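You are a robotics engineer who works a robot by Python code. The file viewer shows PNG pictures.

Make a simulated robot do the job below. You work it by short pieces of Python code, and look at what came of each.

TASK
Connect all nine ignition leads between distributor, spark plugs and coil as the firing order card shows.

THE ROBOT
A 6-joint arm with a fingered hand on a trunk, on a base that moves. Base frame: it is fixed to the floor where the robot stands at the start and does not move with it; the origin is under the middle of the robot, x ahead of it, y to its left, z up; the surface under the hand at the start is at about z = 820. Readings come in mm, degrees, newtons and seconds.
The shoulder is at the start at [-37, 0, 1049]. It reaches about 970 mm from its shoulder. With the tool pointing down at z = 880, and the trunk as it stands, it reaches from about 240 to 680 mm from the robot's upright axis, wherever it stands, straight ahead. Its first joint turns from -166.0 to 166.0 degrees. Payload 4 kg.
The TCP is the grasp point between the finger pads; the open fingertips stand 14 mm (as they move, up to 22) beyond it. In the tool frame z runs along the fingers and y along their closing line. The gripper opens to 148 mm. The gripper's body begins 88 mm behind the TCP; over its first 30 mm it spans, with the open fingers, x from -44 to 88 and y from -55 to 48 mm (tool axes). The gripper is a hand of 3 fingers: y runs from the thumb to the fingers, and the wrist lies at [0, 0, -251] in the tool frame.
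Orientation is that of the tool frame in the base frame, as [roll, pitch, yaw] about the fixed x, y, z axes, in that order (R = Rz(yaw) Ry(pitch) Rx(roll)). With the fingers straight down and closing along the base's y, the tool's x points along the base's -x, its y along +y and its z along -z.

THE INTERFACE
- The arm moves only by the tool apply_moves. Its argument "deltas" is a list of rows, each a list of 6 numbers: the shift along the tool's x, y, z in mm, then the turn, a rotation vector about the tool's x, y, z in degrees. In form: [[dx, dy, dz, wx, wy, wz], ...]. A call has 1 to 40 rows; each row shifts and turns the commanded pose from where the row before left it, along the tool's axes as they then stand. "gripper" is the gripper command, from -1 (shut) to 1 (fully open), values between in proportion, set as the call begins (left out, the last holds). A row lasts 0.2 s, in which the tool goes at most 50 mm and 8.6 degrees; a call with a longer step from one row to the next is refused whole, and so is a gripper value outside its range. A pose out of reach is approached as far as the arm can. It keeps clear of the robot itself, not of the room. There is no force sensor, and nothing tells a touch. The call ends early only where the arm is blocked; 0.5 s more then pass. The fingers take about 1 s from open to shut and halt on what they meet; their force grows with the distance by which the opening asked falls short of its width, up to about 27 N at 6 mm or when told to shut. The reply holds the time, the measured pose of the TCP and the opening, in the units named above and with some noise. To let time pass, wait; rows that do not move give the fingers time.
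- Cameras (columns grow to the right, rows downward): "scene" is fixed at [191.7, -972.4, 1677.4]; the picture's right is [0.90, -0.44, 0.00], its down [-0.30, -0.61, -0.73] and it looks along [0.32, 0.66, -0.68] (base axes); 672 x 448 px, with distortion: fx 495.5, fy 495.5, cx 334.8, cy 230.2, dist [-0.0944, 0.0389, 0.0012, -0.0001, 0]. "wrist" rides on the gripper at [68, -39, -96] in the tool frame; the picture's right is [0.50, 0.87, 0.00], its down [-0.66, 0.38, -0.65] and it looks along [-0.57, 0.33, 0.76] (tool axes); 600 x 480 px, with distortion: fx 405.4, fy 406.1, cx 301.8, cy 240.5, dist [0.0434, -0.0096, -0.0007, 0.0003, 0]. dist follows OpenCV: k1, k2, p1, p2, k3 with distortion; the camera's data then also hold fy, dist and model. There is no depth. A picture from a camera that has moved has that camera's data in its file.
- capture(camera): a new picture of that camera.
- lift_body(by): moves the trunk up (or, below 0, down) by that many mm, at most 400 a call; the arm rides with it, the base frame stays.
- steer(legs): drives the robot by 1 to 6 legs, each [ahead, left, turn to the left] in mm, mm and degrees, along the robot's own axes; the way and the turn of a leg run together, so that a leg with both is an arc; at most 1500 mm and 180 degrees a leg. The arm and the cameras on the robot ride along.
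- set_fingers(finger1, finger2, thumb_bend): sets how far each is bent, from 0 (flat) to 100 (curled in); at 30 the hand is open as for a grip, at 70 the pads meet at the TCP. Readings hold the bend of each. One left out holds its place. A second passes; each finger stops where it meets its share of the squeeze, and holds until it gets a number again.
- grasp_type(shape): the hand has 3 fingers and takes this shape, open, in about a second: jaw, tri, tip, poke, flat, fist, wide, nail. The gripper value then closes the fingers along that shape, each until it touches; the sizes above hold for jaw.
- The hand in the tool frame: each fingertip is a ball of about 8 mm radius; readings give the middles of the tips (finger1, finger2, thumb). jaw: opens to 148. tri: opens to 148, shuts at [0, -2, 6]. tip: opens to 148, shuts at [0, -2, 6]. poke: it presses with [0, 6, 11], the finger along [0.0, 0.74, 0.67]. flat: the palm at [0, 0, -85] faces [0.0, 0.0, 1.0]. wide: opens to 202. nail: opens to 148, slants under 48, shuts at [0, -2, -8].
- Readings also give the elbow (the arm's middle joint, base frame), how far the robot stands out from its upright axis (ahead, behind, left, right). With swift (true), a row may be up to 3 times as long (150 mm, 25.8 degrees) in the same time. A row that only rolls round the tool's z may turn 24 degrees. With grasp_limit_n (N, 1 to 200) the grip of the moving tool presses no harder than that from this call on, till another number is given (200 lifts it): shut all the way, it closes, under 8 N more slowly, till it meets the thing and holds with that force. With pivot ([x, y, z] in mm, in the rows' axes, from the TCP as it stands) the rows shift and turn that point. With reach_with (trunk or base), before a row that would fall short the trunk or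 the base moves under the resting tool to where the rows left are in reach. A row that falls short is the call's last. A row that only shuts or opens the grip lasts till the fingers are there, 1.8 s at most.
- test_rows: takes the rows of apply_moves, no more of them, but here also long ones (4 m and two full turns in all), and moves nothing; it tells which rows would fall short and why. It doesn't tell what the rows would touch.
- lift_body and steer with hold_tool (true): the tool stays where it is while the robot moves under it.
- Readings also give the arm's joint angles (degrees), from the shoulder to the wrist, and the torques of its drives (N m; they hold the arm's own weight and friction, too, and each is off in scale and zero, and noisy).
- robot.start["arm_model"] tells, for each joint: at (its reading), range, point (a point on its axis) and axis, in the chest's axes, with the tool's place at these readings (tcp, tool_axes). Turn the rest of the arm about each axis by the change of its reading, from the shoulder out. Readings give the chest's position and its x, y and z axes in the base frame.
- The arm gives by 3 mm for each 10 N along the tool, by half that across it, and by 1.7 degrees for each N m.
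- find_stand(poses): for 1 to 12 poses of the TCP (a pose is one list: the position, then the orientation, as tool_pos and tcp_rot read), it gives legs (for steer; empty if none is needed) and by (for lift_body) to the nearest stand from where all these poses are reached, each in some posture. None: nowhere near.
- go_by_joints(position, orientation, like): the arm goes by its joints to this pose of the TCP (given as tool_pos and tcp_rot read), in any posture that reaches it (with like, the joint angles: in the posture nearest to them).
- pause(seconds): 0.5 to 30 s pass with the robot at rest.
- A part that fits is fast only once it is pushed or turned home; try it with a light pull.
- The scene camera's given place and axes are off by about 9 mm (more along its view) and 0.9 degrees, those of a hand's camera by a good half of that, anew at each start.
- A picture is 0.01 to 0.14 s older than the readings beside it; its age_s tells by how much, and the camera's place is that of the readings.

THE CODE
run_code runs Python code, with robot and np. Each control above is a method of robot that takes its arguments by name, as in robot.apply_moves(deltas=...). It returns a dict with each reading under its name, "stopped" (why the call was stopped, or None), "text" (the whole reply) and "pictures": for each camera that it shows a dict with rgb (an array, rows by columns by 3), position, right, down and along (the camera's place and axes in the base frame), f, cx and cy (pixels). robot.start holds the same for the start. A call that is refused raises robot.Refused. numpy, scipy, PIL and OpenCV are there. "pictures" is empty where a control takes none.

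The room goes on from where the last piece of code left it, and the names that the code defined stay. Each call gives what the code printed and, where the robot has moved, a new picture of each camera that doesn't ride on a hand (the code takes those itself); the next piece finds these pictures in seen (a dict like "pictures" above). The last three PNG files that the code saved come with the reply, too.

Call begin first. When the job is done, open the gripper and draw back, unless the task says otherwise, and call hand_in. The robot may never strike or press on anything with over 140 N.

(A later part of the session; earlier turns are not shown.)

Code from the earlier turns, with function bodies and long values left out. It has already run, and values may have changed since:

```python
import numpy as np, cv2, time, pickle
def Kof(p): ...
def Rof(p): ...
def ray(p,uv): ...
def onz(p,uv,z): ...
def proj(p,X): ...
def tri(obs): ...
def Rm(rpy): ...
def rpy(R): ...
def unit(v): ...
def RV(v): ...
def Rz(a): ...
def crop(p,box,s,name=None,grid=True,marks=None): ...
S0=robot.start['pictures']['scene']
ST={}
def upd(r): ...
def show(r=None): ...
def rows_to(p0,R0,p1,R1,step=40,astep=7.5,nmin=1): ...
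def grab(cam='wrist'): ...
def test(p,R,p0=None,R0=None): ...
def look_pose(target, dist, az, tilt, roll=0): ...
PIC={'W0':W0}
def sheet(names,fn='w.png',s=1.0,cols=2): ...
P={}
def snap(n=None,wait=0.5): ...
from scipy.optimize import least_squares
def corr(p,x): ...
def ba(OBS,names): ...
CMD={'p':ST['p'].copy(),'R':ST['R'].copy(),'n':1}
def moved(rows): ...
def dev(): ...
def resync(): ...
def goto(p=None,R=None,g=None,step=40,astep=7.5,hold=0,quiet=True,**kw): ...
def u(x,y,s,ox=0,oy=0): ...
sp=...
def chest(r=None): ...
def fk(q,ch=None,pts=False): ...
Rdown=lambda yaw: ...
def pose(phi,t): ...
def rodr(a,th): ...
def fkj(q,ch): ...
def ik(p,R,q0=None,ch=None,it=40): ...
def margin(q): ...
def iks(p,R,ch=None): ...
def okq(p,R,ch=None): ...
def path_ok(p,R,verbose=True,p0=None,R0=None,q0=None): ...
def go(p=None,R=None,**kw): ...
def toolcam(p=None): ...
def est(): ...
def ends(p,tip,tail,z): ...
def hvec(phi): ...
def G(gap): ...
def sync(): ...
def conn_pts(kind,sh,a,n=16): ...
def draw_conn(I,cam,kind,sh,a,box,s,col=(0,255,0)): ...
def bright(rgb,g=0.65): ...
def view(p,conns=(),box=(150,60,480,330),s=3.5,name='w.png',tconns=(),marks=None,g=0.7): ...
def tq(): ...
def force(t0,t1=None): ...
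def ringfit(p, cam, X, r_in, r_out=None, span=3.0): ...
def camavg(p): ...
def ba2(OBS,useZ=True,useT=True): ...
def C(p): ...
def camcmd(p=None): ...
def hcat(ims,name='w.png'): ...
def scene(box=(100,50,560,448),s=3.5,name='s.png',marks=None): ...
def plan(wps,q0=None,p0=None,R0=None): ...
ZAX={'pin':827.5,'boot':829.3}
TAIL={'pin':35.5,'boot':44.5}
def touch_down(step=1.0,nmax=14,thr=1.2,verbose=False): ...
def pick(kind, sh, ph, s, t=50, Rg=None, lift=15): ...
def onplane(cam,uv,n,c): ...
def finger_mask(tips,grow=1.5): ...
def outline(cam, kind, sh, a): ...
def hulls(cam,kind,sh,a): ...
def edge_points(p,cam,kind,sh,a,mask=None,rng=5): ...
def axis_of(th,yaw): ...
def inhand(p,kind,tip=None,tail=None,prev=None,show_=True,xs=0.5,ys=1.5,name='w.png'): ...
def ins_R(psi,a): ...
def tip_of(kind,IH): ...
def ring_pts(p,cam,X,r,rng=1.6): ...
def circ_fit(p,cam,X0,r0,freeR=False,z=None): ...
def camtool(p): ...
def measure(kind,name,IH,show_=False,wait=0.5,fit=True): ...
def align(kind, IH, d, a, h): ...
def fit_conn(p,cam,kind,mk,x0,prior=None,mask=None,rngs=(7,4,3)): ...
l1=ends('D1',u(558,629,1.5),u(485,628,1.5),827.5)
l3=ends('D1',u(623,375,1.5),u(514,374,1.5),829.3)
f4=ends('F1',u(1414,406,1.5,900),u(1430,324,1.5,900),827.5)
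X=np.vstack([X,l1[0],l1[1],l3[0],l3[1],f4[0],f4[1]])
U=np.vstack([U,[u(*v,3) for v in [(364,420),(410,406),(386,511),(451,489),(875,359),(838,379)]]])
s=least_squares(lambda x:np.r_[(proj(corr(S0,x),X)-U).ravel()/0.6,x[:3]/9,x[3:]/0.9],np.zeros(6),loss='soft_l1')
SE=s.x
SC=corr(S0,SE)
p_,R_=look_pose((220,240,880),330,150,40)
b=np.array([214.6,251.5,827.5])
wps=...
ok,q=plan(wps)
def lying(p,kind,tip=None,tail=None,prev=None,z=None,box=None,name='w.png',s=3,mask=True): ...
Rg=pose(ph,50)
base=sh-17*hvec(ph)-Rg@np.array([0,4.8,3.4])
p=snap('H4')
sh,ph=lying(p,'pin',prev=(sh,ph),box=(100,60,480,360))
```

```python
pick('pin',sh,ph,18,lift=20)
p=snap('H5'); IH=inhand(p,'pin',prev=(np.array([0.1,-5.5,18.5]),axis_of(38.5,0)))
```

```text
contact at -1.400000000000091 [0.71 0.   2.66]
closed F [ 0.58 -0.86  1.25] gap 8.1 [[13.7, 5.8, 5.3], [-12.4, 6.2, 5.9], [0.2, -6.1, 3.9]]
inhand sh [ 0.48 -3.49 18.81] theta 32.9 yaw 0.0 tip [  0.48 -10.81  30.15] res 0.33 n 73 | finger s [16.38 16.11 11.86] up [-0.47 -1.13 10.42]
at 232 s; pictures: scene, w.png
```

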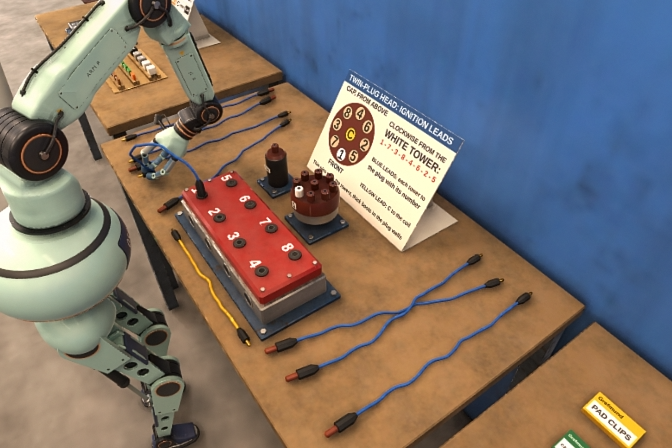

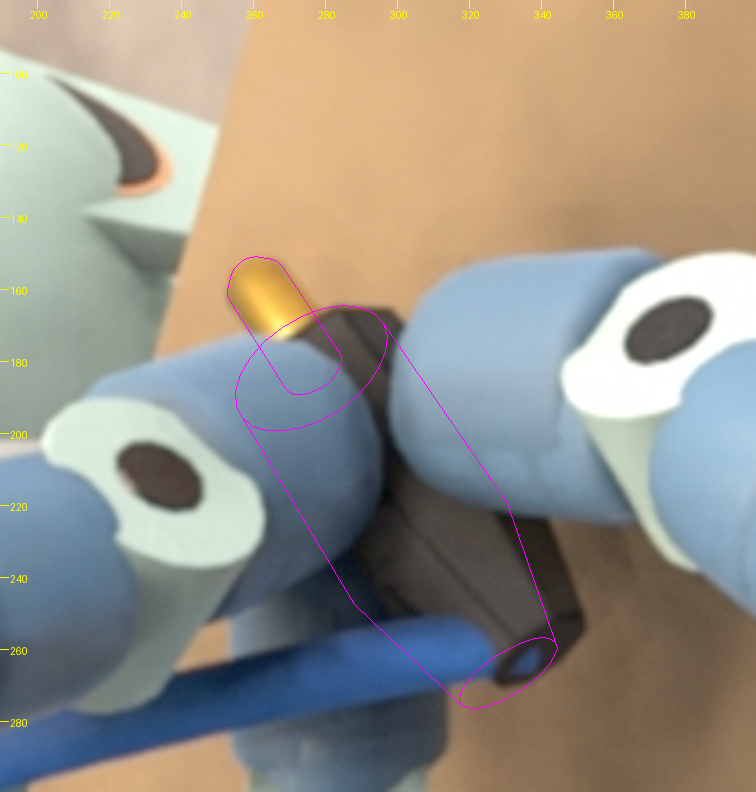

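```python
IH=inhand(p,'pin',(258,156),(339,259),show_=False)
go(CMD['p']+[20,0,50],step=10); p=snap('H6'); print(ST['r']['fingertips'],ST['r']['finger_gap']); IH=inhand(p,'pin',prev=IH)
```

```text
inhand sh [ 0.47 -2.45 19.73] theta 39.8 yaw -0.0 tip [  0.46 -11.08  30.1 ] res 0.33 n 84 | finger s [16.37 16.16 10.56] up [ 2.89  2.19 13.15]
[[13.7, 5.8, 5.3], [-12.4, 6.2, 5.9], [0.4, -5.8, 3.2]] 7.5
inhand sh [ 0.45 -2.38 20.52] theta 37.8 yaw -0.0 tip [  0.44 -10.65  31.18] res 0.24 n 92 | finger s [17.05 16.8  11.59] up [ 2.86  2.18 13.31]
at 234 s; pictures: scene, w.png
```

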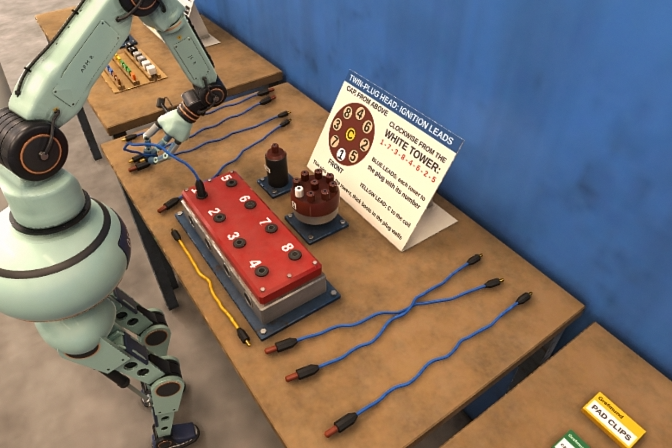

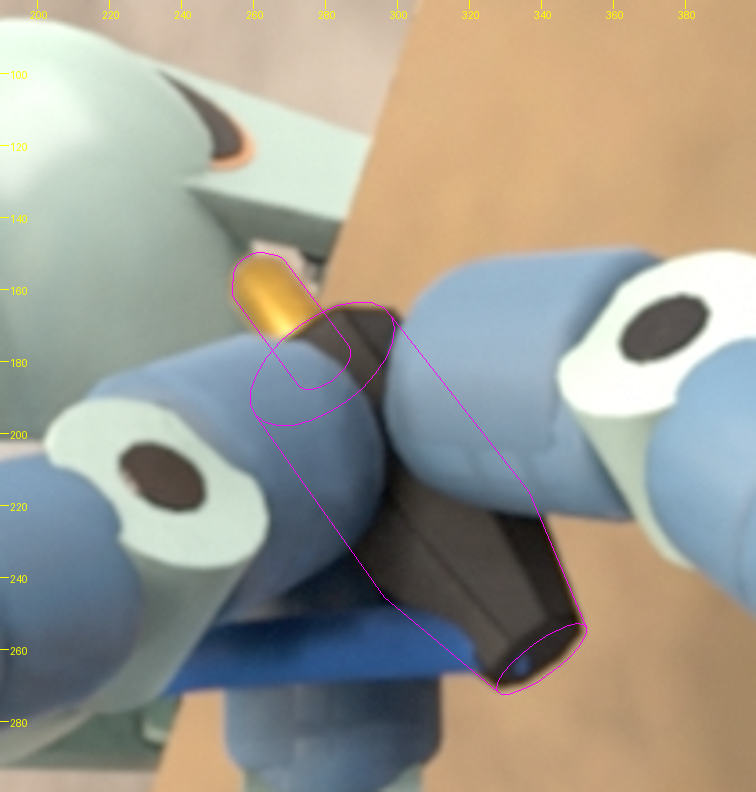

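```python
Ri=ins_R(70,IH[1]); tipT=tip_of('pin',IH); tgt=P['t1']
wps=[((290,270,1050),pose(150,25)),((400,220,1180),pose(110,0)),((500,50,1220),pose(80,-20)),(tgt+[0,0,150]-Ri@tipT,Ri),(tgt+[0,0,40]-Ri@tipT,Ri)]
ok,q=plan(wps)
if ok:
    for w_ in wps: go(*w_,astep=4,step=20)
    sync(); go(tgt+[0,0,15]-Ri@tipT,Ri,step=10); IH,d,a=measure('pin','t1',IH); print(ST['r']['fingertips'])
    p=PIC['last'];view(p,tconns=[('pin',)+IH],box=(50,0,450,320),s=3,marks=[tuple(proj(C(p),P[k])) for k in P if k[0]=='t'])
```

```text
path: margin 34 jump 6 min|q5| 60 end [-30.  18.   0. 113.  22.  60.  46.]
path: margin 35 jump 6 min|q5| 60 end [-30.  10.   0.  96.  -2.  69. 100.]
path: margin 27 jump 4 min|q5| 72 end [-15.  21.   0.  76. -19.  88. 117.]
path: margin 28 jump 2 min|q5| 83 end [ -3.  30.   0.  80. -35.  83. 123.]
path: margin 35 jump 3 min|q5| 72 end [ -3.  38.   0.  86. -37.  72. 131.]
inhand sh [-1.03 -1.82 21.57] theta 31.8 yaw -0.0 tip [-1.03 -8.95 33.04] res 0.28 n 24 | finger s [15.3  17.21 11.35] up [ 4.89  5.6  14.09]
ring not found 0.5904146432876587 0
ring [0. 0. 0.] r 0.00 n 0 sc 0.59 | tip-ring [-2.24 -2.12 13.73] tilt [-2.36 -5.55]
[[2.0, 2.1, 6.0], [-5.7, 2.5, 4.0], [0.4, -7.8, 4.5]]
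at 248 s; pictures: scene, w.png
```

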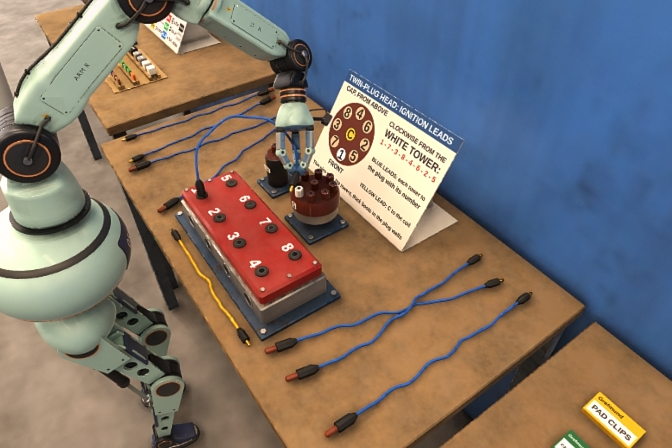

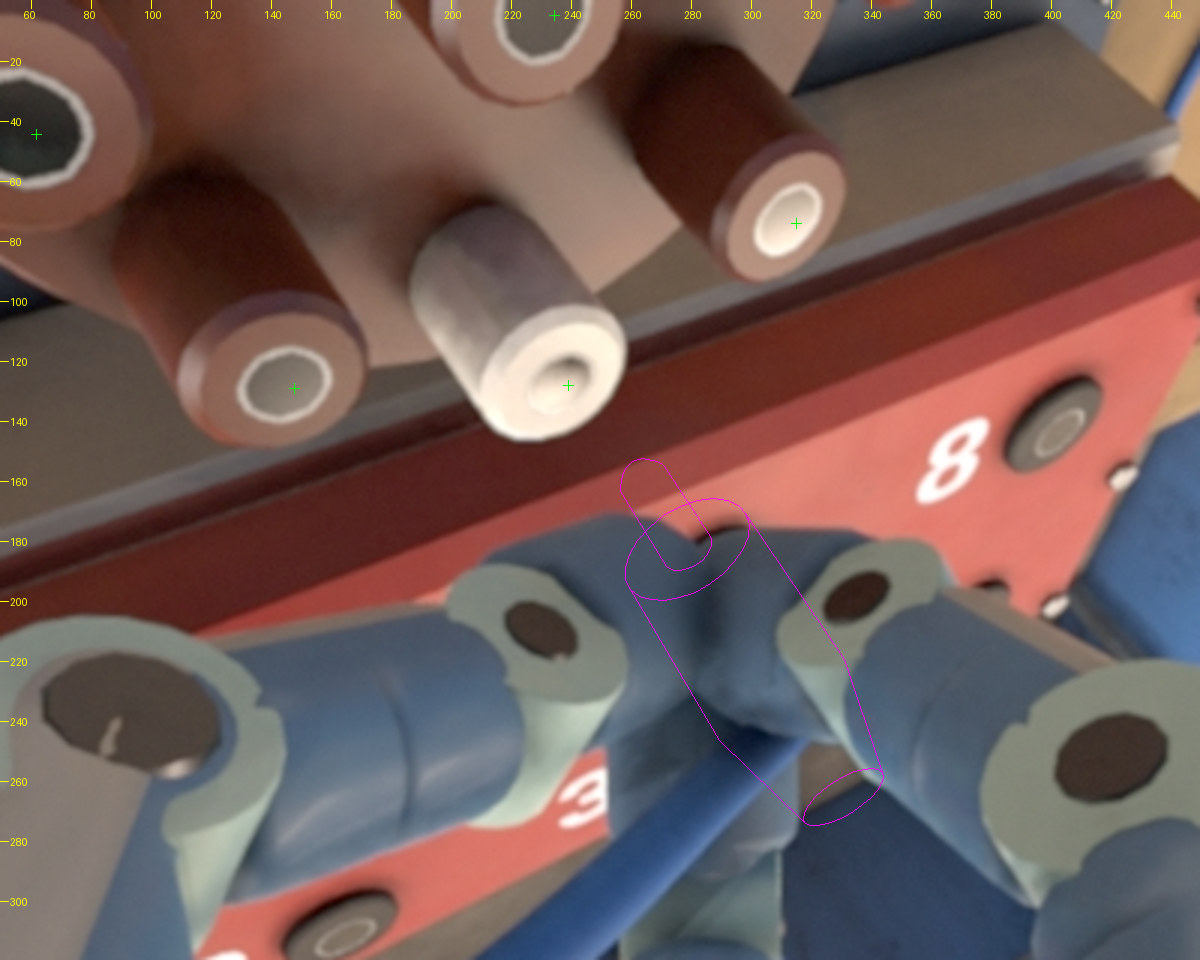

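```python
scene((180,90,360,230),7); view(p,box=(0,0,600,480),s=1.7); show()
```

```text
t 247.5 pos [510.3, -116.4, 1001.6] rot [142.2, 0.3, -20.2] gap 1.3 bend [72.0, 71.0, 69.0] 
  tips [[2.0, 2.1, 6.0], [-5.7, 2.5, 4.0], [0.4, -7.8, 4.5]] 
  q [-2.8, 40.3, 0.0, 86.7, -37.1, 70.1, 132.8] base [3.3, 2.1, -0.2] trunk [-310.0, 7.0]
at 248 s; pictures: s.png, w.png
```

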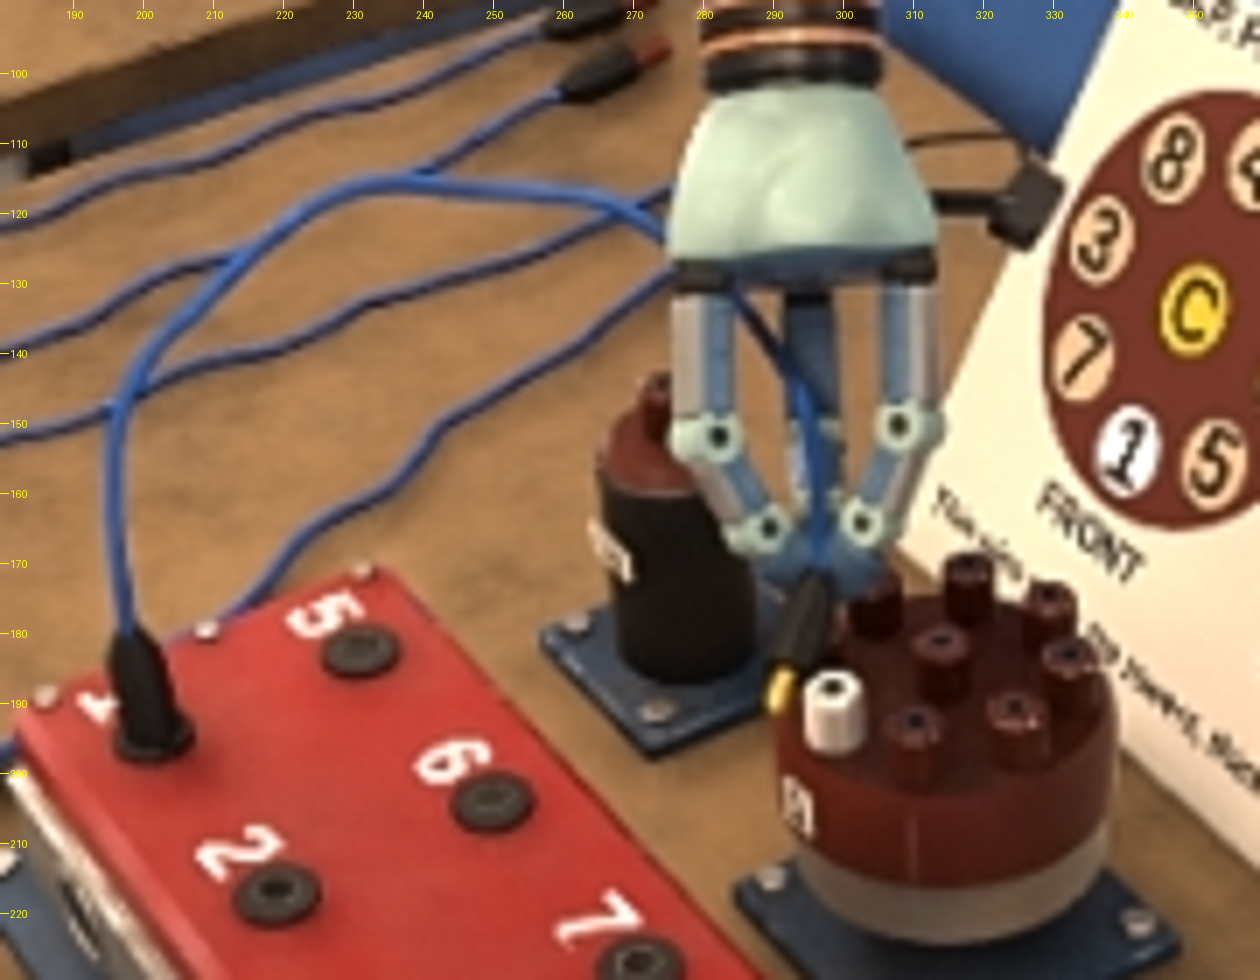

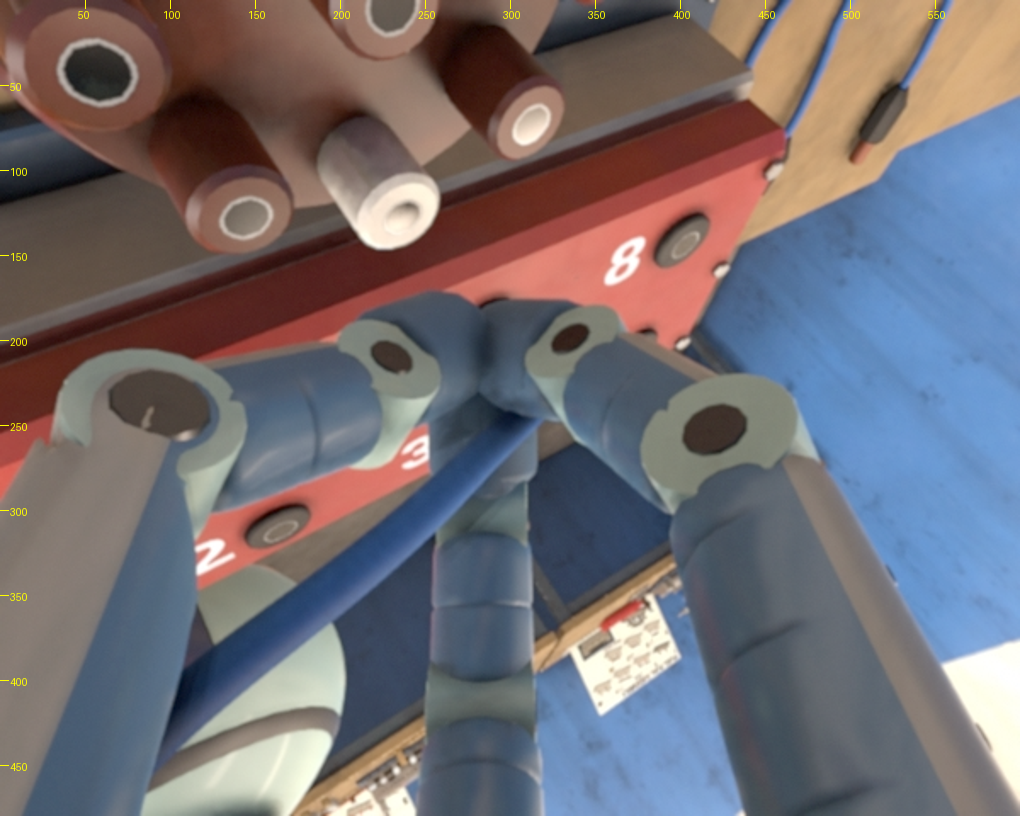

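```python
OBS2_extra=[('t1hover',p)]; PIC['T1']=p
wps=[(CMD['p']+[0,0,100],CMD['R']),((480,60,1170),pose(85,-20)),((380,230,1120),pose(120,0)),((260,260,980),pose(170,15))]
ok,q=plan(wps)
if ok:
    for w_ in wps: go(*w_,astep=3,step=15)
    p=snap('last'); view(p,box=(0,0,600,480),s=1.5); scene((110,70,290,230),6)
```

```text
path: margin 36 jump 3 min|q5| 72 end [ -3.  32.   0.  83. -35.  79. 126.]
path: margin 36 jump 3 min|q5| 78 end [-17.  19.   0.  88. -20.  78. 118.]
path: margin 40 jump 4 min|q5| 59 end [-32.  12.   0. 105.  -3.  59.  93.]
path: margin 26 jump 6 min|q5| 45 end [-37.  21.   0. 121.  12.  45.  38.]
at 260 s; pictures: scene, w.png, s.png
```

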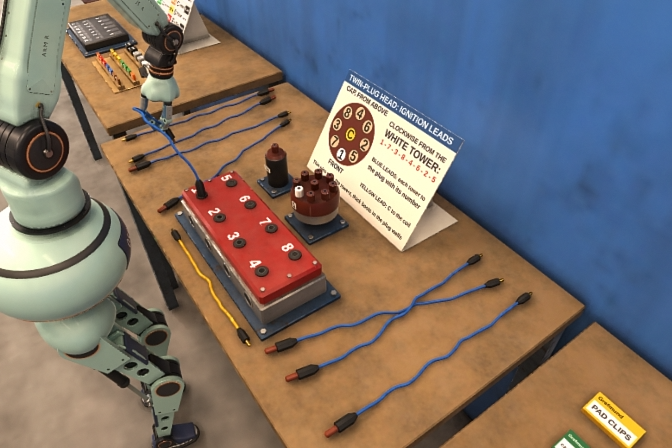

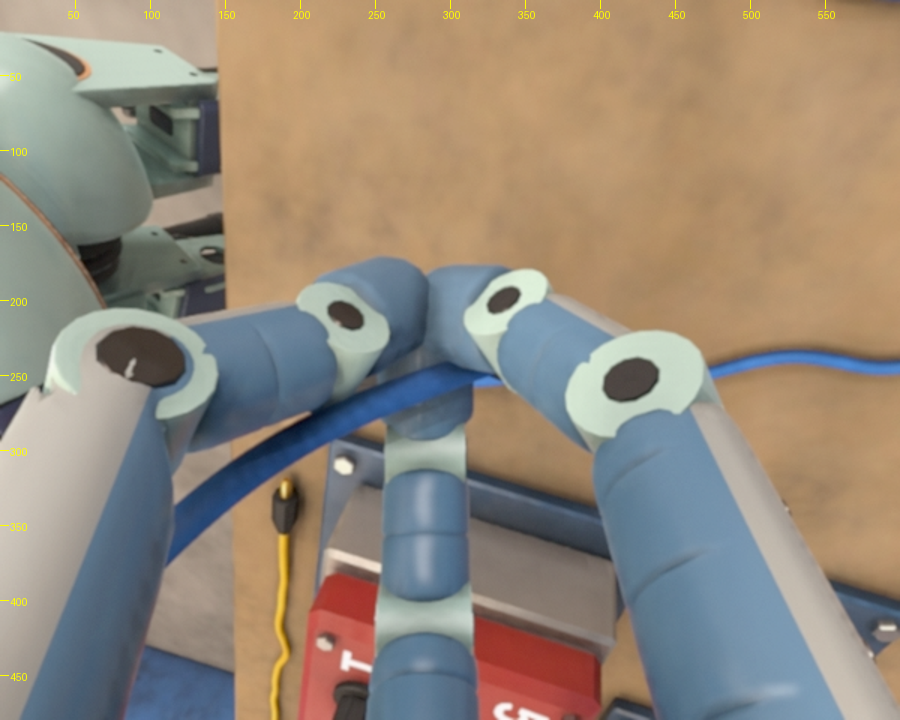

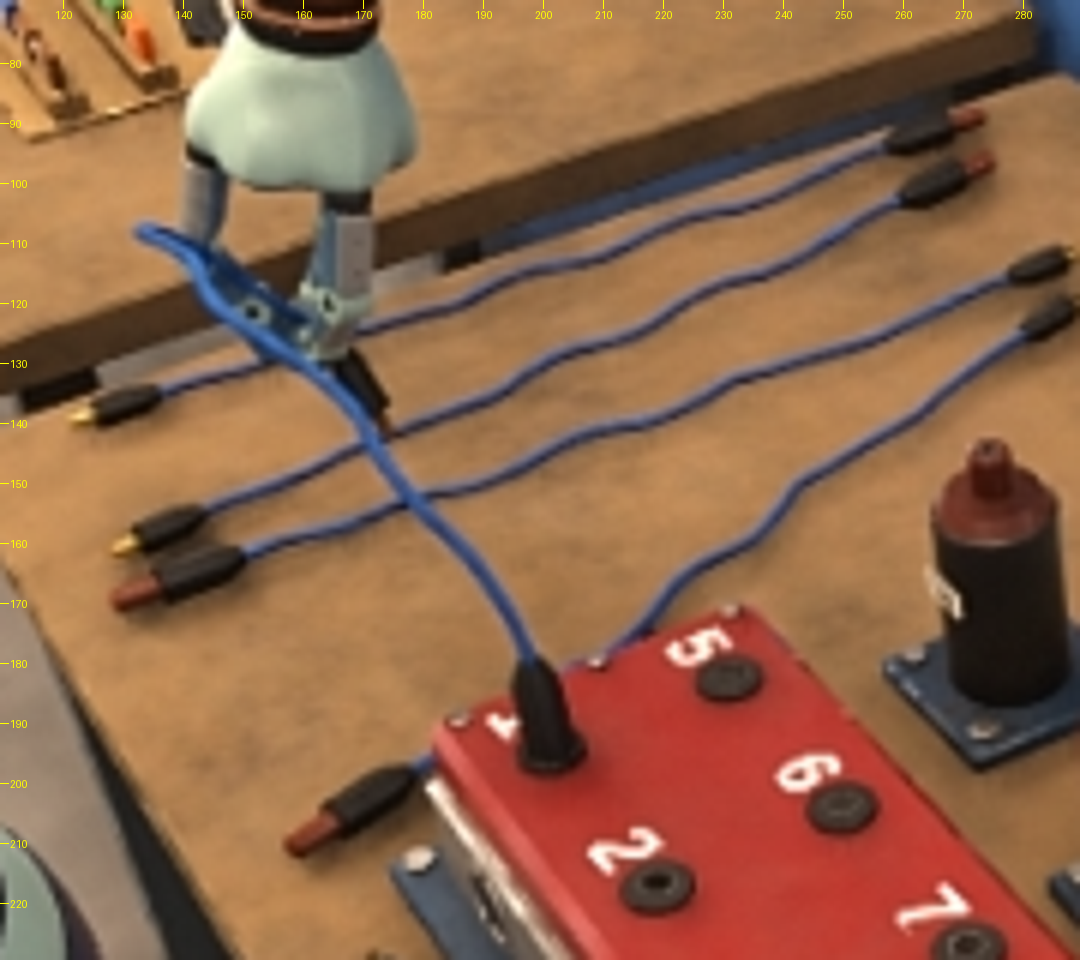

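```python
wps=[((390,280,960),pose(230,5)),((425,295,885),pose(230,5))]
ok,q=plan(wps)
for w_ in wps: go(*w_,astep=3,step=12)
sync(); p=snap('last'); I1=view(p,box=(100,50,500,400),s=2,name=None); s_=scene((150,90,290,200),6,name=None); hcat([I1,crop(s_,(150,90,290,200),6)])
```

```text
path: margin 28 jump 4 min|q5| 46 end [-36.  33.   0. 102.  -5.  47. -10.]
path: margin 47 jump 4 min|q5| 43 end [-35.  45.   0.  94.  -6.  43. -11.]
at 267 s; pictures: scene, w.png
```

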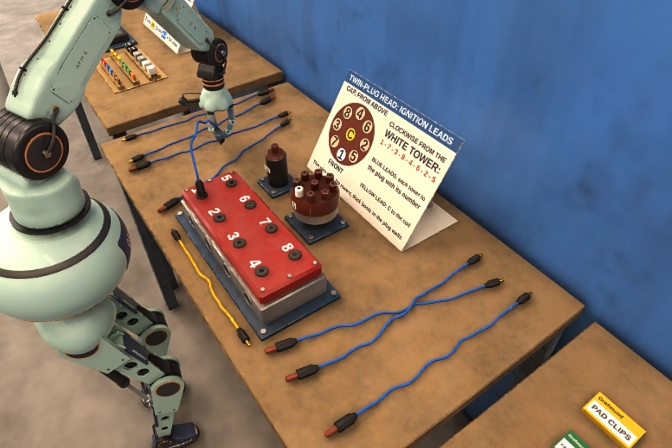

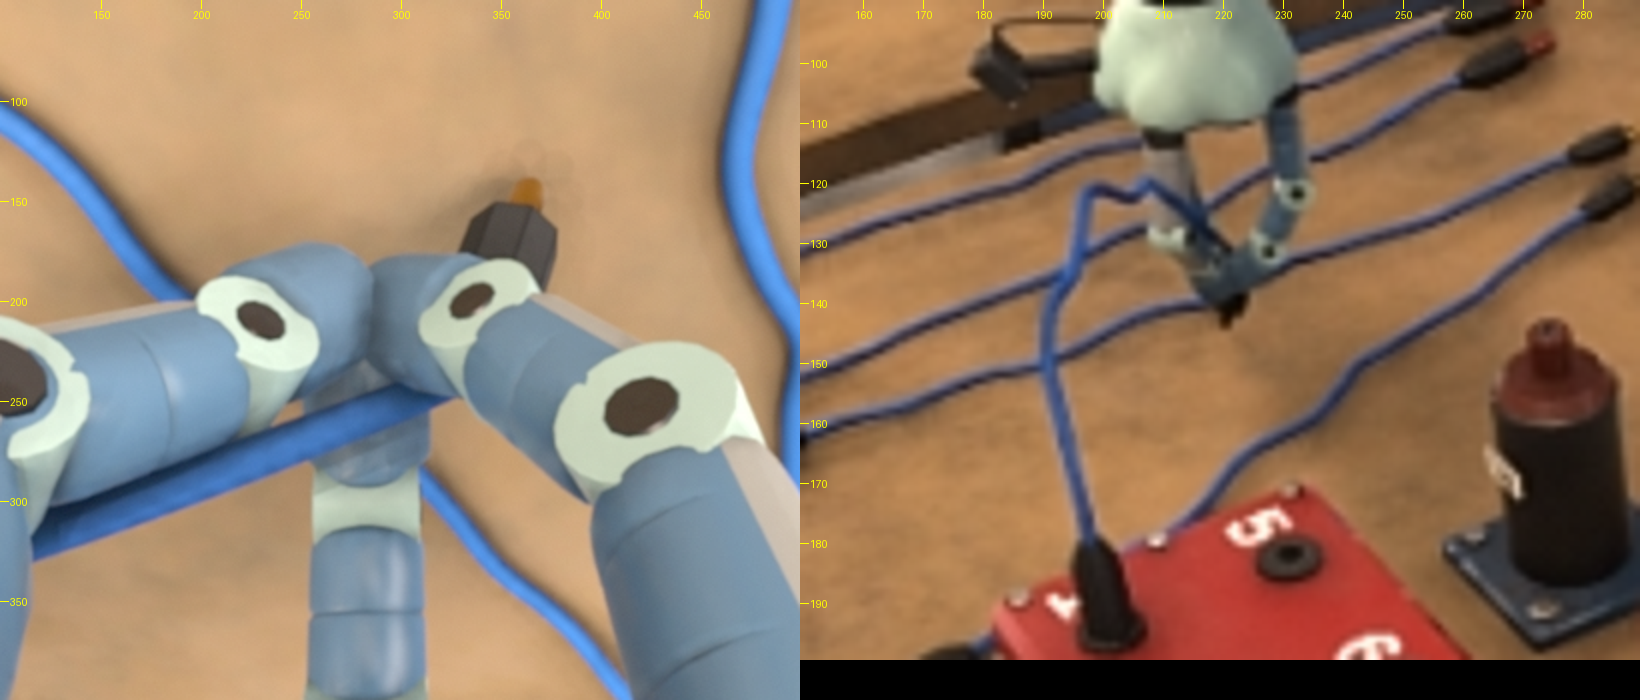

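```python
X,e=tri([(C(p),(364,143)),(SC,(220.3,143))]); print(X,e,CMD['p'],onz(C(p),(364,143),823))
goto(CMD['p']+[0,0,-12],step=4)
for i in range(3):
    goto(CMD['p']-hvec(50)*12+[0,0,-7],step=4)
p=snap('last'); I1=view(p,box=(100,50,500,400),s=2,name=None); s_=scene((150,90,290,200),6,name=None); hcat([I1,crop(s_,(150,90,290,200),6)]); print(CMD['p'])
```

```text
[426.93 320.52 837.09] [0.87, 0.87] [425.96 294.61 884.4 ] [432.64 320.62 823.  ]
[402.82 267.03 851.4 ]
at 273 s; pictures: scene, w.png
```

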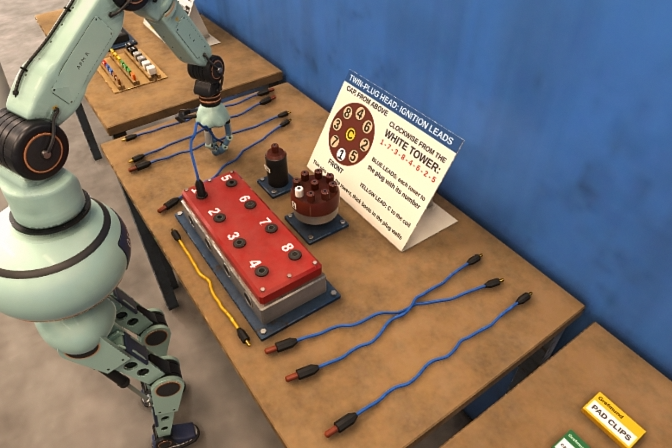

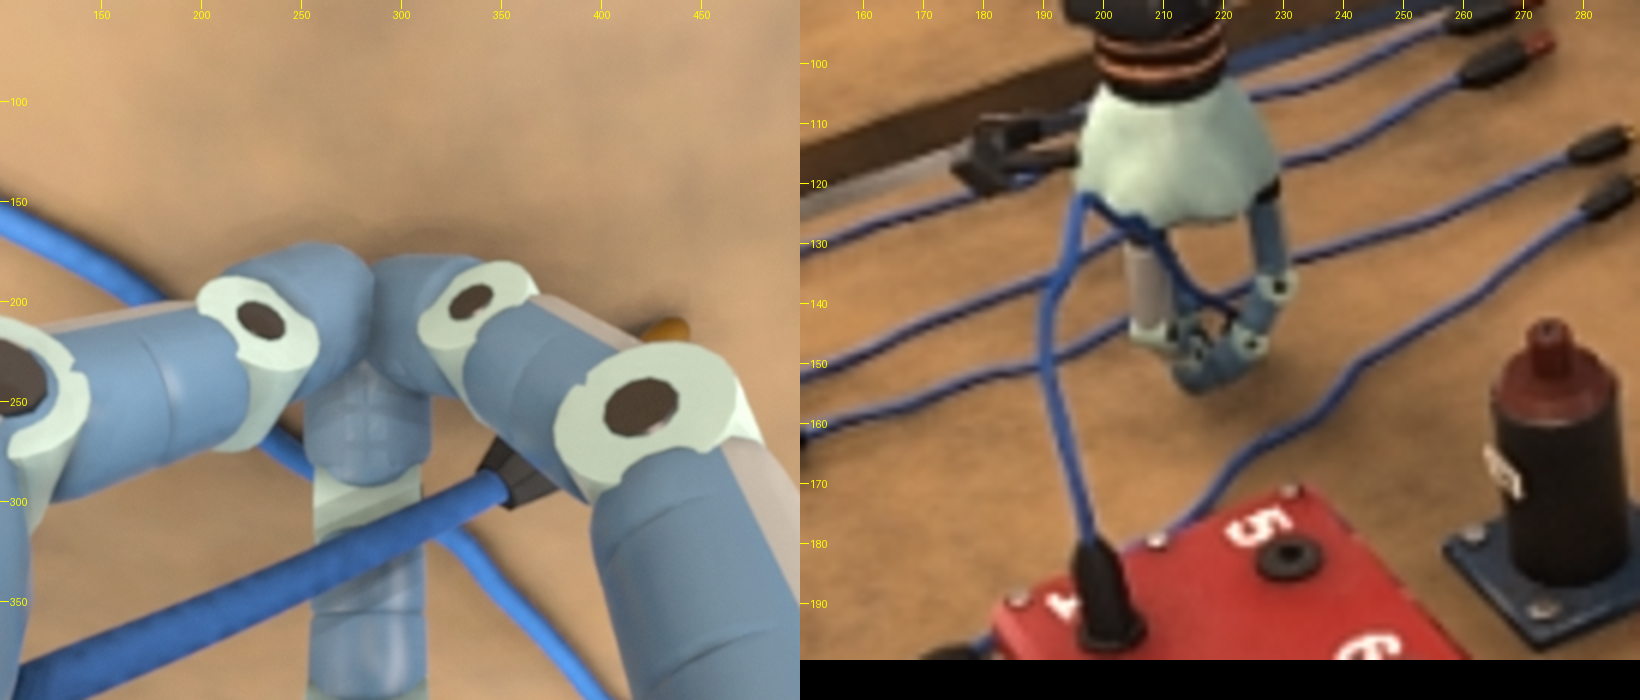

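```python
goto(CMD['p']+[0,0,8]); goto(g=G(60),hold=2); goto(g=G(130),hold=3); snap('J0')
goto(CMD['p']+[10,10,60],step=10); snap('J1'); 
goto(CMD['p']+[0,30,110],step=15); snap('J2')
sheet(['J0','J1','J2'],s=1,cols=3); scene((150,90,290,200),6)
```

```text
at 282 s; pictures: scene, w.png, s.png
```

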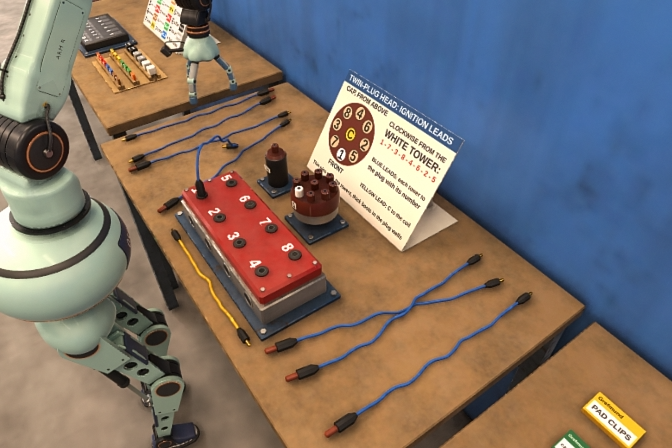

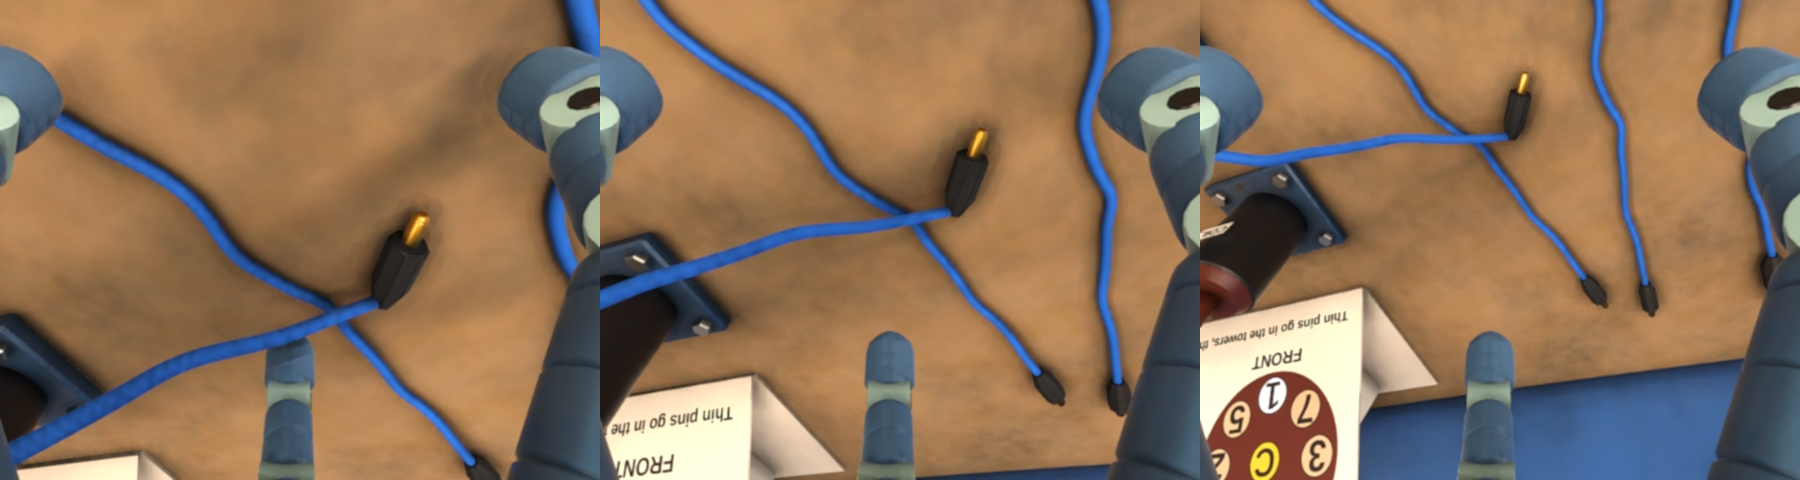

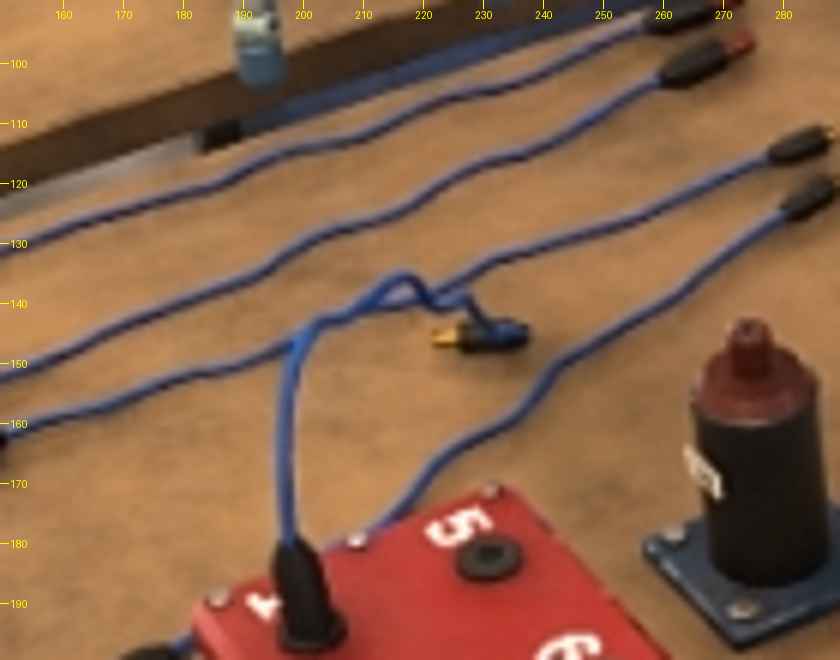

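```python
sh,ph=lying(PIC['J1'],'pin',(381,130),(356,212),name=None); sh,ph=lying(PIC['J0'],'pin',prev=(sh,ph),name=None)
def pick_base(sh,ph,s,t=50):
    Rg=pose(ph,t); b=sh-s*hvec(ph)-Rg@np.array([0,4.8,3.4]); b[2]=828-(Rg@np.array([0,9,6]))[2]; return b,Rg
base,Rg=pick_base(sh,ph,18)
wps=[((460,340,1000),pose(170,20)),(base-60*hvec(ph)+[0,0,50],Rg),(base-40*hvec(ph)+[0,0,14],Rg),(base,Rg)]
ok,q=plan(wps)
```

```text
len 49.3 lying sh [443.63 309.68 827.5 ] ph 157.6 res 0.25 n 140
lying sh [444.62 309.11 827.5 ] ph 155.8 res 0.25 n 111
path: margin 37 jump 4 min|q5| 61 end [-31.  48.   0.  65.  11.  78.  37.]
path: margin -999 jump 15 min|q5| 82 end [-16.  82.   0.  25.  29. 108.  39.]
path: margin -999 jump 7 min|q5| 103 end [-17.  86.   0.  23.  30. 105.  39.]
path: margin 14 jump 10 min|q5| 95 end [-19.  80.   0.  40.  30.  95.  35.]
at 282 s; pictures: none, as the robot has not moved
```

```python
go((420,300,1100),pose(200,0))
r=upd(robot.steer(legs=[[-20,120,0]])); print(r['text']); sync(); 
ok,q=plan(wps)
p=snap('last'); print(lying(p,'pin',prev=(sh,ph),name=None))
```

```text
time: 285.7
tool_pos: [399.0, 422.5, 1100.4]
tcp_rot: [179.9, 0.2, 109.9]
finger_gap: 130.2
shape: jaw
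bend: [35.0, 35.0, 35.0]
fingertips: [[61.9, 37.0, 6.6], [-63.3, 37.1, 6.2], [0.8, -72.8, 5.5]]
joint angles: [-36.4, 23.0, 0.0, 91.3, -3.4, 61.9, 18.0]
joint torques: [-0.66, -18.32, 0.27, -8.22, 0.01, 0.27, 0.0]
elbow: [143.0, 226.6, 1479.5]
trunk travel left (down, up): [-310.0, 7.0]
robot x, y, heading: [-22.2, 120.5, -0.0]
stands out: [492.0, 260.0, 389.0, 260.0]
chest position: [-59.5, 118.9, 1165.7]
chest axes: [[0.9967, 0.0019, -0.0806], [-0.0019, 1.0, -0.0003], [0.0806, 0.0005, 0.9968]]
path: margin 40 jump 3 min|q5| 63 end [-20.  43.   0.  76.   9.  75.  27.]
path: margin -999 jump 35 min|q5| 79 end [ -6.  95.   0.  -1.  27. 124.  37.]
path: margin -999 jump 21 min|q5| 112 end [ -7.  88.   0.  18.  25. 112.  32.]
path: margin 13 jump 18 min|q5| 97 end [-9. 77.  0. 46. 24. 97. 26.]
lying sh [444.04 310.26 827.5 ] ph 150.7 res 0.36 n 151
(array([444.04, 310.26, 827.5 ]), np.float64(150.65240755263324))
at 286 s; pictures: scene
```

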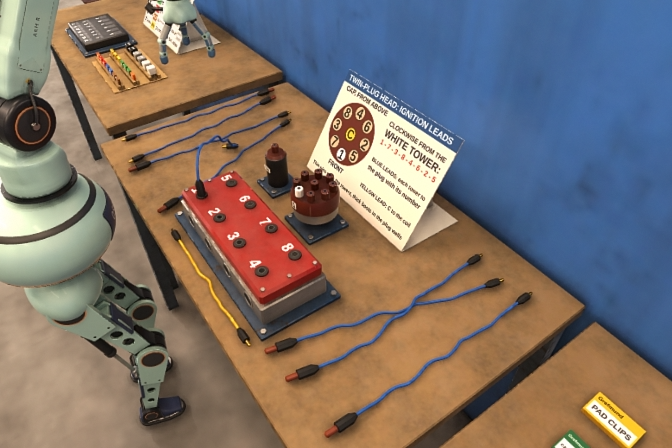

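```python
p_,R_=look_pose((130,120,820),330,-110,28); print(p_,rpy(R_)); go((330,330,1120),pose(160,0)); go(p_,R_); p=snap('last'); 
def edge_line(cam):
    return [tuple(proj(cam,np.array([173,0,820.])+t*np.array([-.162,.987,0]))) for t in range(-100,400,50)]
view(p,box=(0,0,600,480),s=1.5,marks=edge_line(C(p)))
for uv in [(117,222),(112,200),(110,245)]:
    o,d=ray(SC,uv); c=np.array([-59.5,119]); t=((c-o[:2])@d[:2])/(d[:2]@d[:2]); print(o+d*t)
```

```text
[ 163.99  213.85 1000.36] [-173.52  -11.1    39.39]
path: margin -14 jump 9 min|q5| 21 end [-14. -11.   0. 161.  28.  21.  39.]
Traceback (most recent call last):
  File "code53", line 2, in <module>
    p_,R_=look_pose((130,120,820),330,-110,28); print(p_,rpy(R_)); go((330,330,1120),pose(160,0)); go(p_,R_); p=snap('last');
                                                                                                   ~~^^^^^^^
  File "code15", line 14, in go
    if not ok: raise RuntimeError('path not ok')
               ^^^^^^^^^^^^^^^^^^^^^^^^^^^^^^^^^
RuntimeError: path not ok
at 288 s; pictures: scene
```

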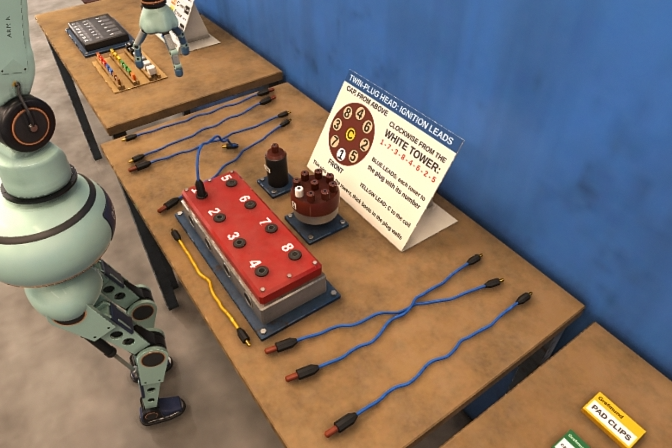

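```python
p_,R_=look_pose((120,150,830),400,-95,45); print(p_,rpy(R_)); go(p_,R_); p=snap('last'); 
def edge_line(cam):
    return [tuple(proj(cam,np.array([173,0,820.])+t*np.array([-.162,.987,0]))) for t in range(-100,400,50)]
view(p,box=(0,0,600,480),s=1.5,marks=edge_line(C(p)))
for uv in [(117,222),(112,200),(110,245)]:
    o,d=ray(SC,uv); c=np.array([-59.5,119]); t=((c-o[:2])@d[:2])/(d[:2]@d[:2]); print(o+d*t)
```

```text
[ 137.07  346.95 1022.79] [177.9    3.6   54.96]
dev [12.13 -1.15  6.81] [ 0.25 -0.17  0.94]
[ 79.72 132.63 805.29]
[ 88.85 132.31 879.65]
[ 39.61 132.28 735.22]
at 290 s; pictures: scene, w.png
```

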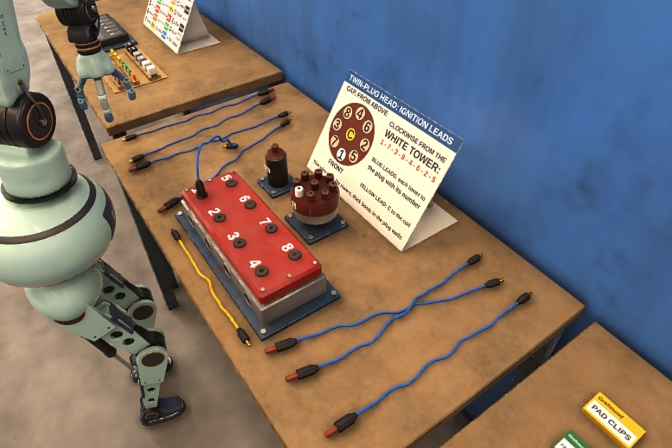

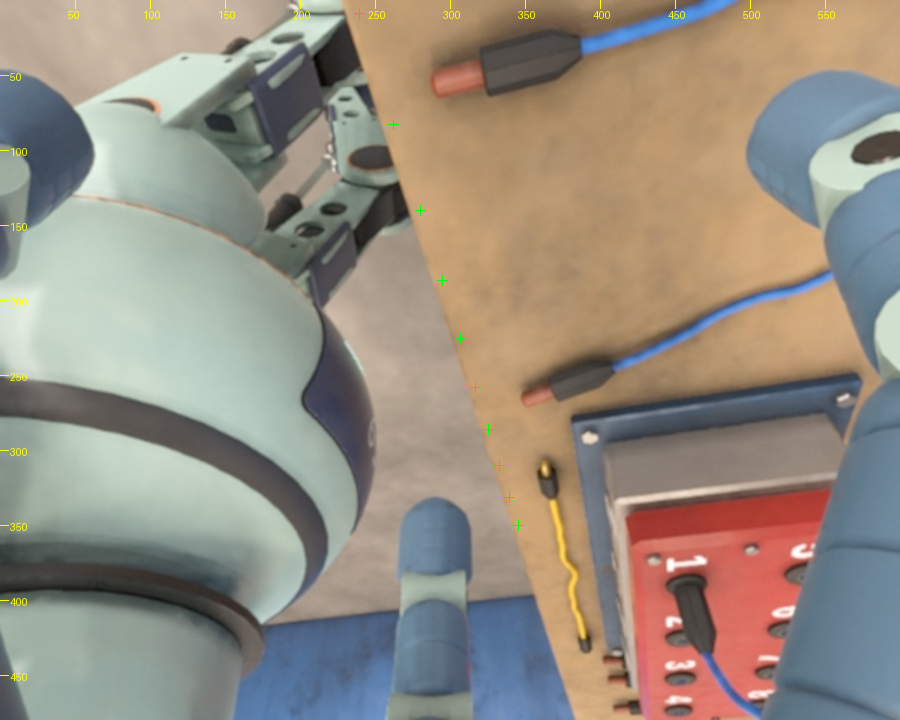

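```python
print(dev()); sync()
go((330,360,1080),pose(160,0))
r=upd(robot.steer(legs=[[30,0,0]])); show(); sync()
p=snap('last'); sh,ph=lying(p,'pin',prev=(sh,ph),name=None)
base,Rg=pick_base(sh,ph,18)
wps=[((460,340,1000),pose(170,20)),(base-45*hvec(ph)+[0,0,50],Rg),(base-35*hvec(ph)+[0,0,16],Rg)]
ok,q=plan(wps)
if ok:
    for w_ in wps: go(*w_,g=G(50),astep=6,step=25)
    sync(); go(*wps[-1]); p=snap('H3'); sh,ph=lying(p,'pin',prev=(sh,ph),box=(100,40,480,360),s=2.5)
```

```text
(array([12.23, -0.85,  6.91]), array([ 0.22, -0.03,  1.03]))
dev [-1.9  2.9 -3.4] [ 0.26  0.12 -0.1 ]
t 292.8 pos [357.6, 362.7, 1077.4] rot [180.0, -0.3, 69.8] gap 130.2 bend [35.0, 35.0, 35.0] 
  tips [[61.9, 37.0, 6.6], [-63.3, 37.1, 6.2], [0.8, -72.8, 5.5]] 
  q [-35.2, 11.7, 0.0, 112.9, -3.2, 51.4, 57.3] base [6.3, 115.2, -0.0] trunk [-310.0, 7.0]
lying sh [442.71 307.18 827.5 ] ph 157.5 res 0.24 n 144
path: margin 38 jump 8 min|q5| 54 end [-21.  38.   0.  85.   9.  71.  27.]
path: margin 14 jump 9 min|q5| 74 end [ -8.  72.   0.  47.  23. 101.  25.]
path: margin 16 jump 2 min|q5| 98 end [-8. 75.  0. 48. 23. 98. 24.]
lying sh [441.28 307.99 827.5 ] ph 154.8 res 0.32 n 116
at 299 s; pictures: scene, w.png
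```

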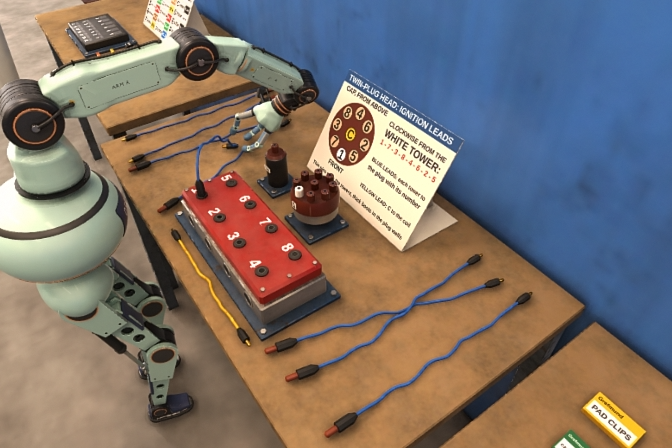

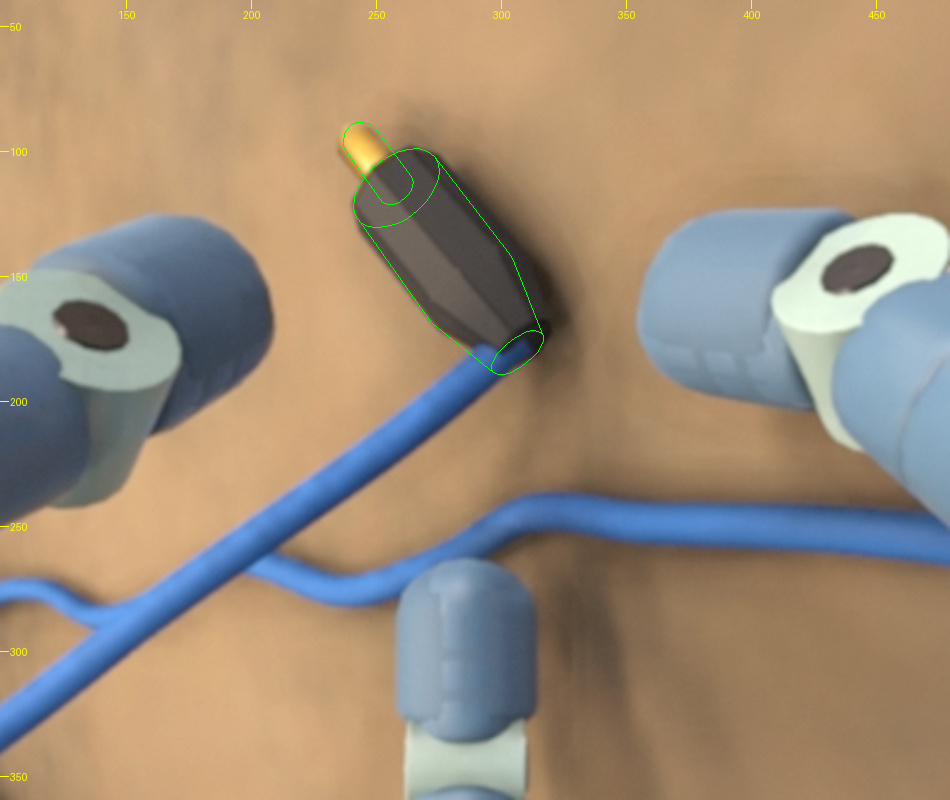

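```python
cam=C(p); loc=lambda X:(X-sh)@Rz(ph)
for uv in [(240,275),(310,244),(400,250),(470,255)]: print('L5',loc(onz(cam,uv,823)))
tl=sh-33*hvec(ph)
for uv in [(250,215),(200,258),(110,332)]: print('own',loc(onplane(cam,uv,hvec(ph),tl@hvec(ph))))
def finger_pts(r,R,tcp):
    out=[]
    for ang in (30,150,270):
        d=np.array([np.cos(np.radians(ang)),np.sin(np.radians(ang)),0]); out.append([tcp+R@(d*(r+dr)+[0,0,z]) for dr,z in ((0,6),(16.5,-12),(29,-44))])
    return np.array(out)
base,Rg=pick_base(sh,ph,18); print(loc(finger_pts(20,Rg,base)[1]))
```

```text
L5 [-35.22  63.76  -4.5 ]
L5 [-51.45  19.1   -4.5 ]
L5 [-76.9  -10.18  -4.5 ]
L5 [-91.61 -26.96  -4.5 ]
own [-33.    20.35  13.98]
own [-33.    44.42  25.33]
own [-33.    88.75  48.48]
[[-19.35  17.32  -0.27]
 [-38.44  31.61   4.98]
 [-66.97  42.44  20.77]]
at 299 s; pictures: none, as the robot has not moved
```

```python
def place(mid,gap,R,**kw):
    r=gap/2+8; return goto(np.array(mid)-R@np.array([0,r/2,6]),R,g=G(gap),**kw)
def mid_at(sh,ph,s,z): m=sh-s*hvec(ph); m[2]=z; return m
place(mid_at(sh,ph,60,845),70,Rg,hold=2,step=5); place(mid_at(sh,ph,55,835),70,Rg,step=5); place(mid_at(sh,ph,21,834.5),70,Rg,step=5)
place(mid_at(sh,ph,20,834),48,Rg,hold=1); place(mid_at(sh,ph,19,833),30,Rg,hold=1); sync()
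p=snap('H4'); sh,ph=lying(p,'pin',prev=(sh,ph),box=(130,80,450,330),s=3); print((np.array(ST['r']['fingertips'])@CMD['R'].T+CMD['p']-sh)@Rz(ph))
```

```text
lying sh [441.04 307.99 827.5 ] ph 154.0 res 0.32 n 117
[[-21.15 -21.44   5.63]
 [-20.78  18.87   7.11]
 [  1.66  -0.96  33.07]]
at 305 s; pictures: scene, w.png
```

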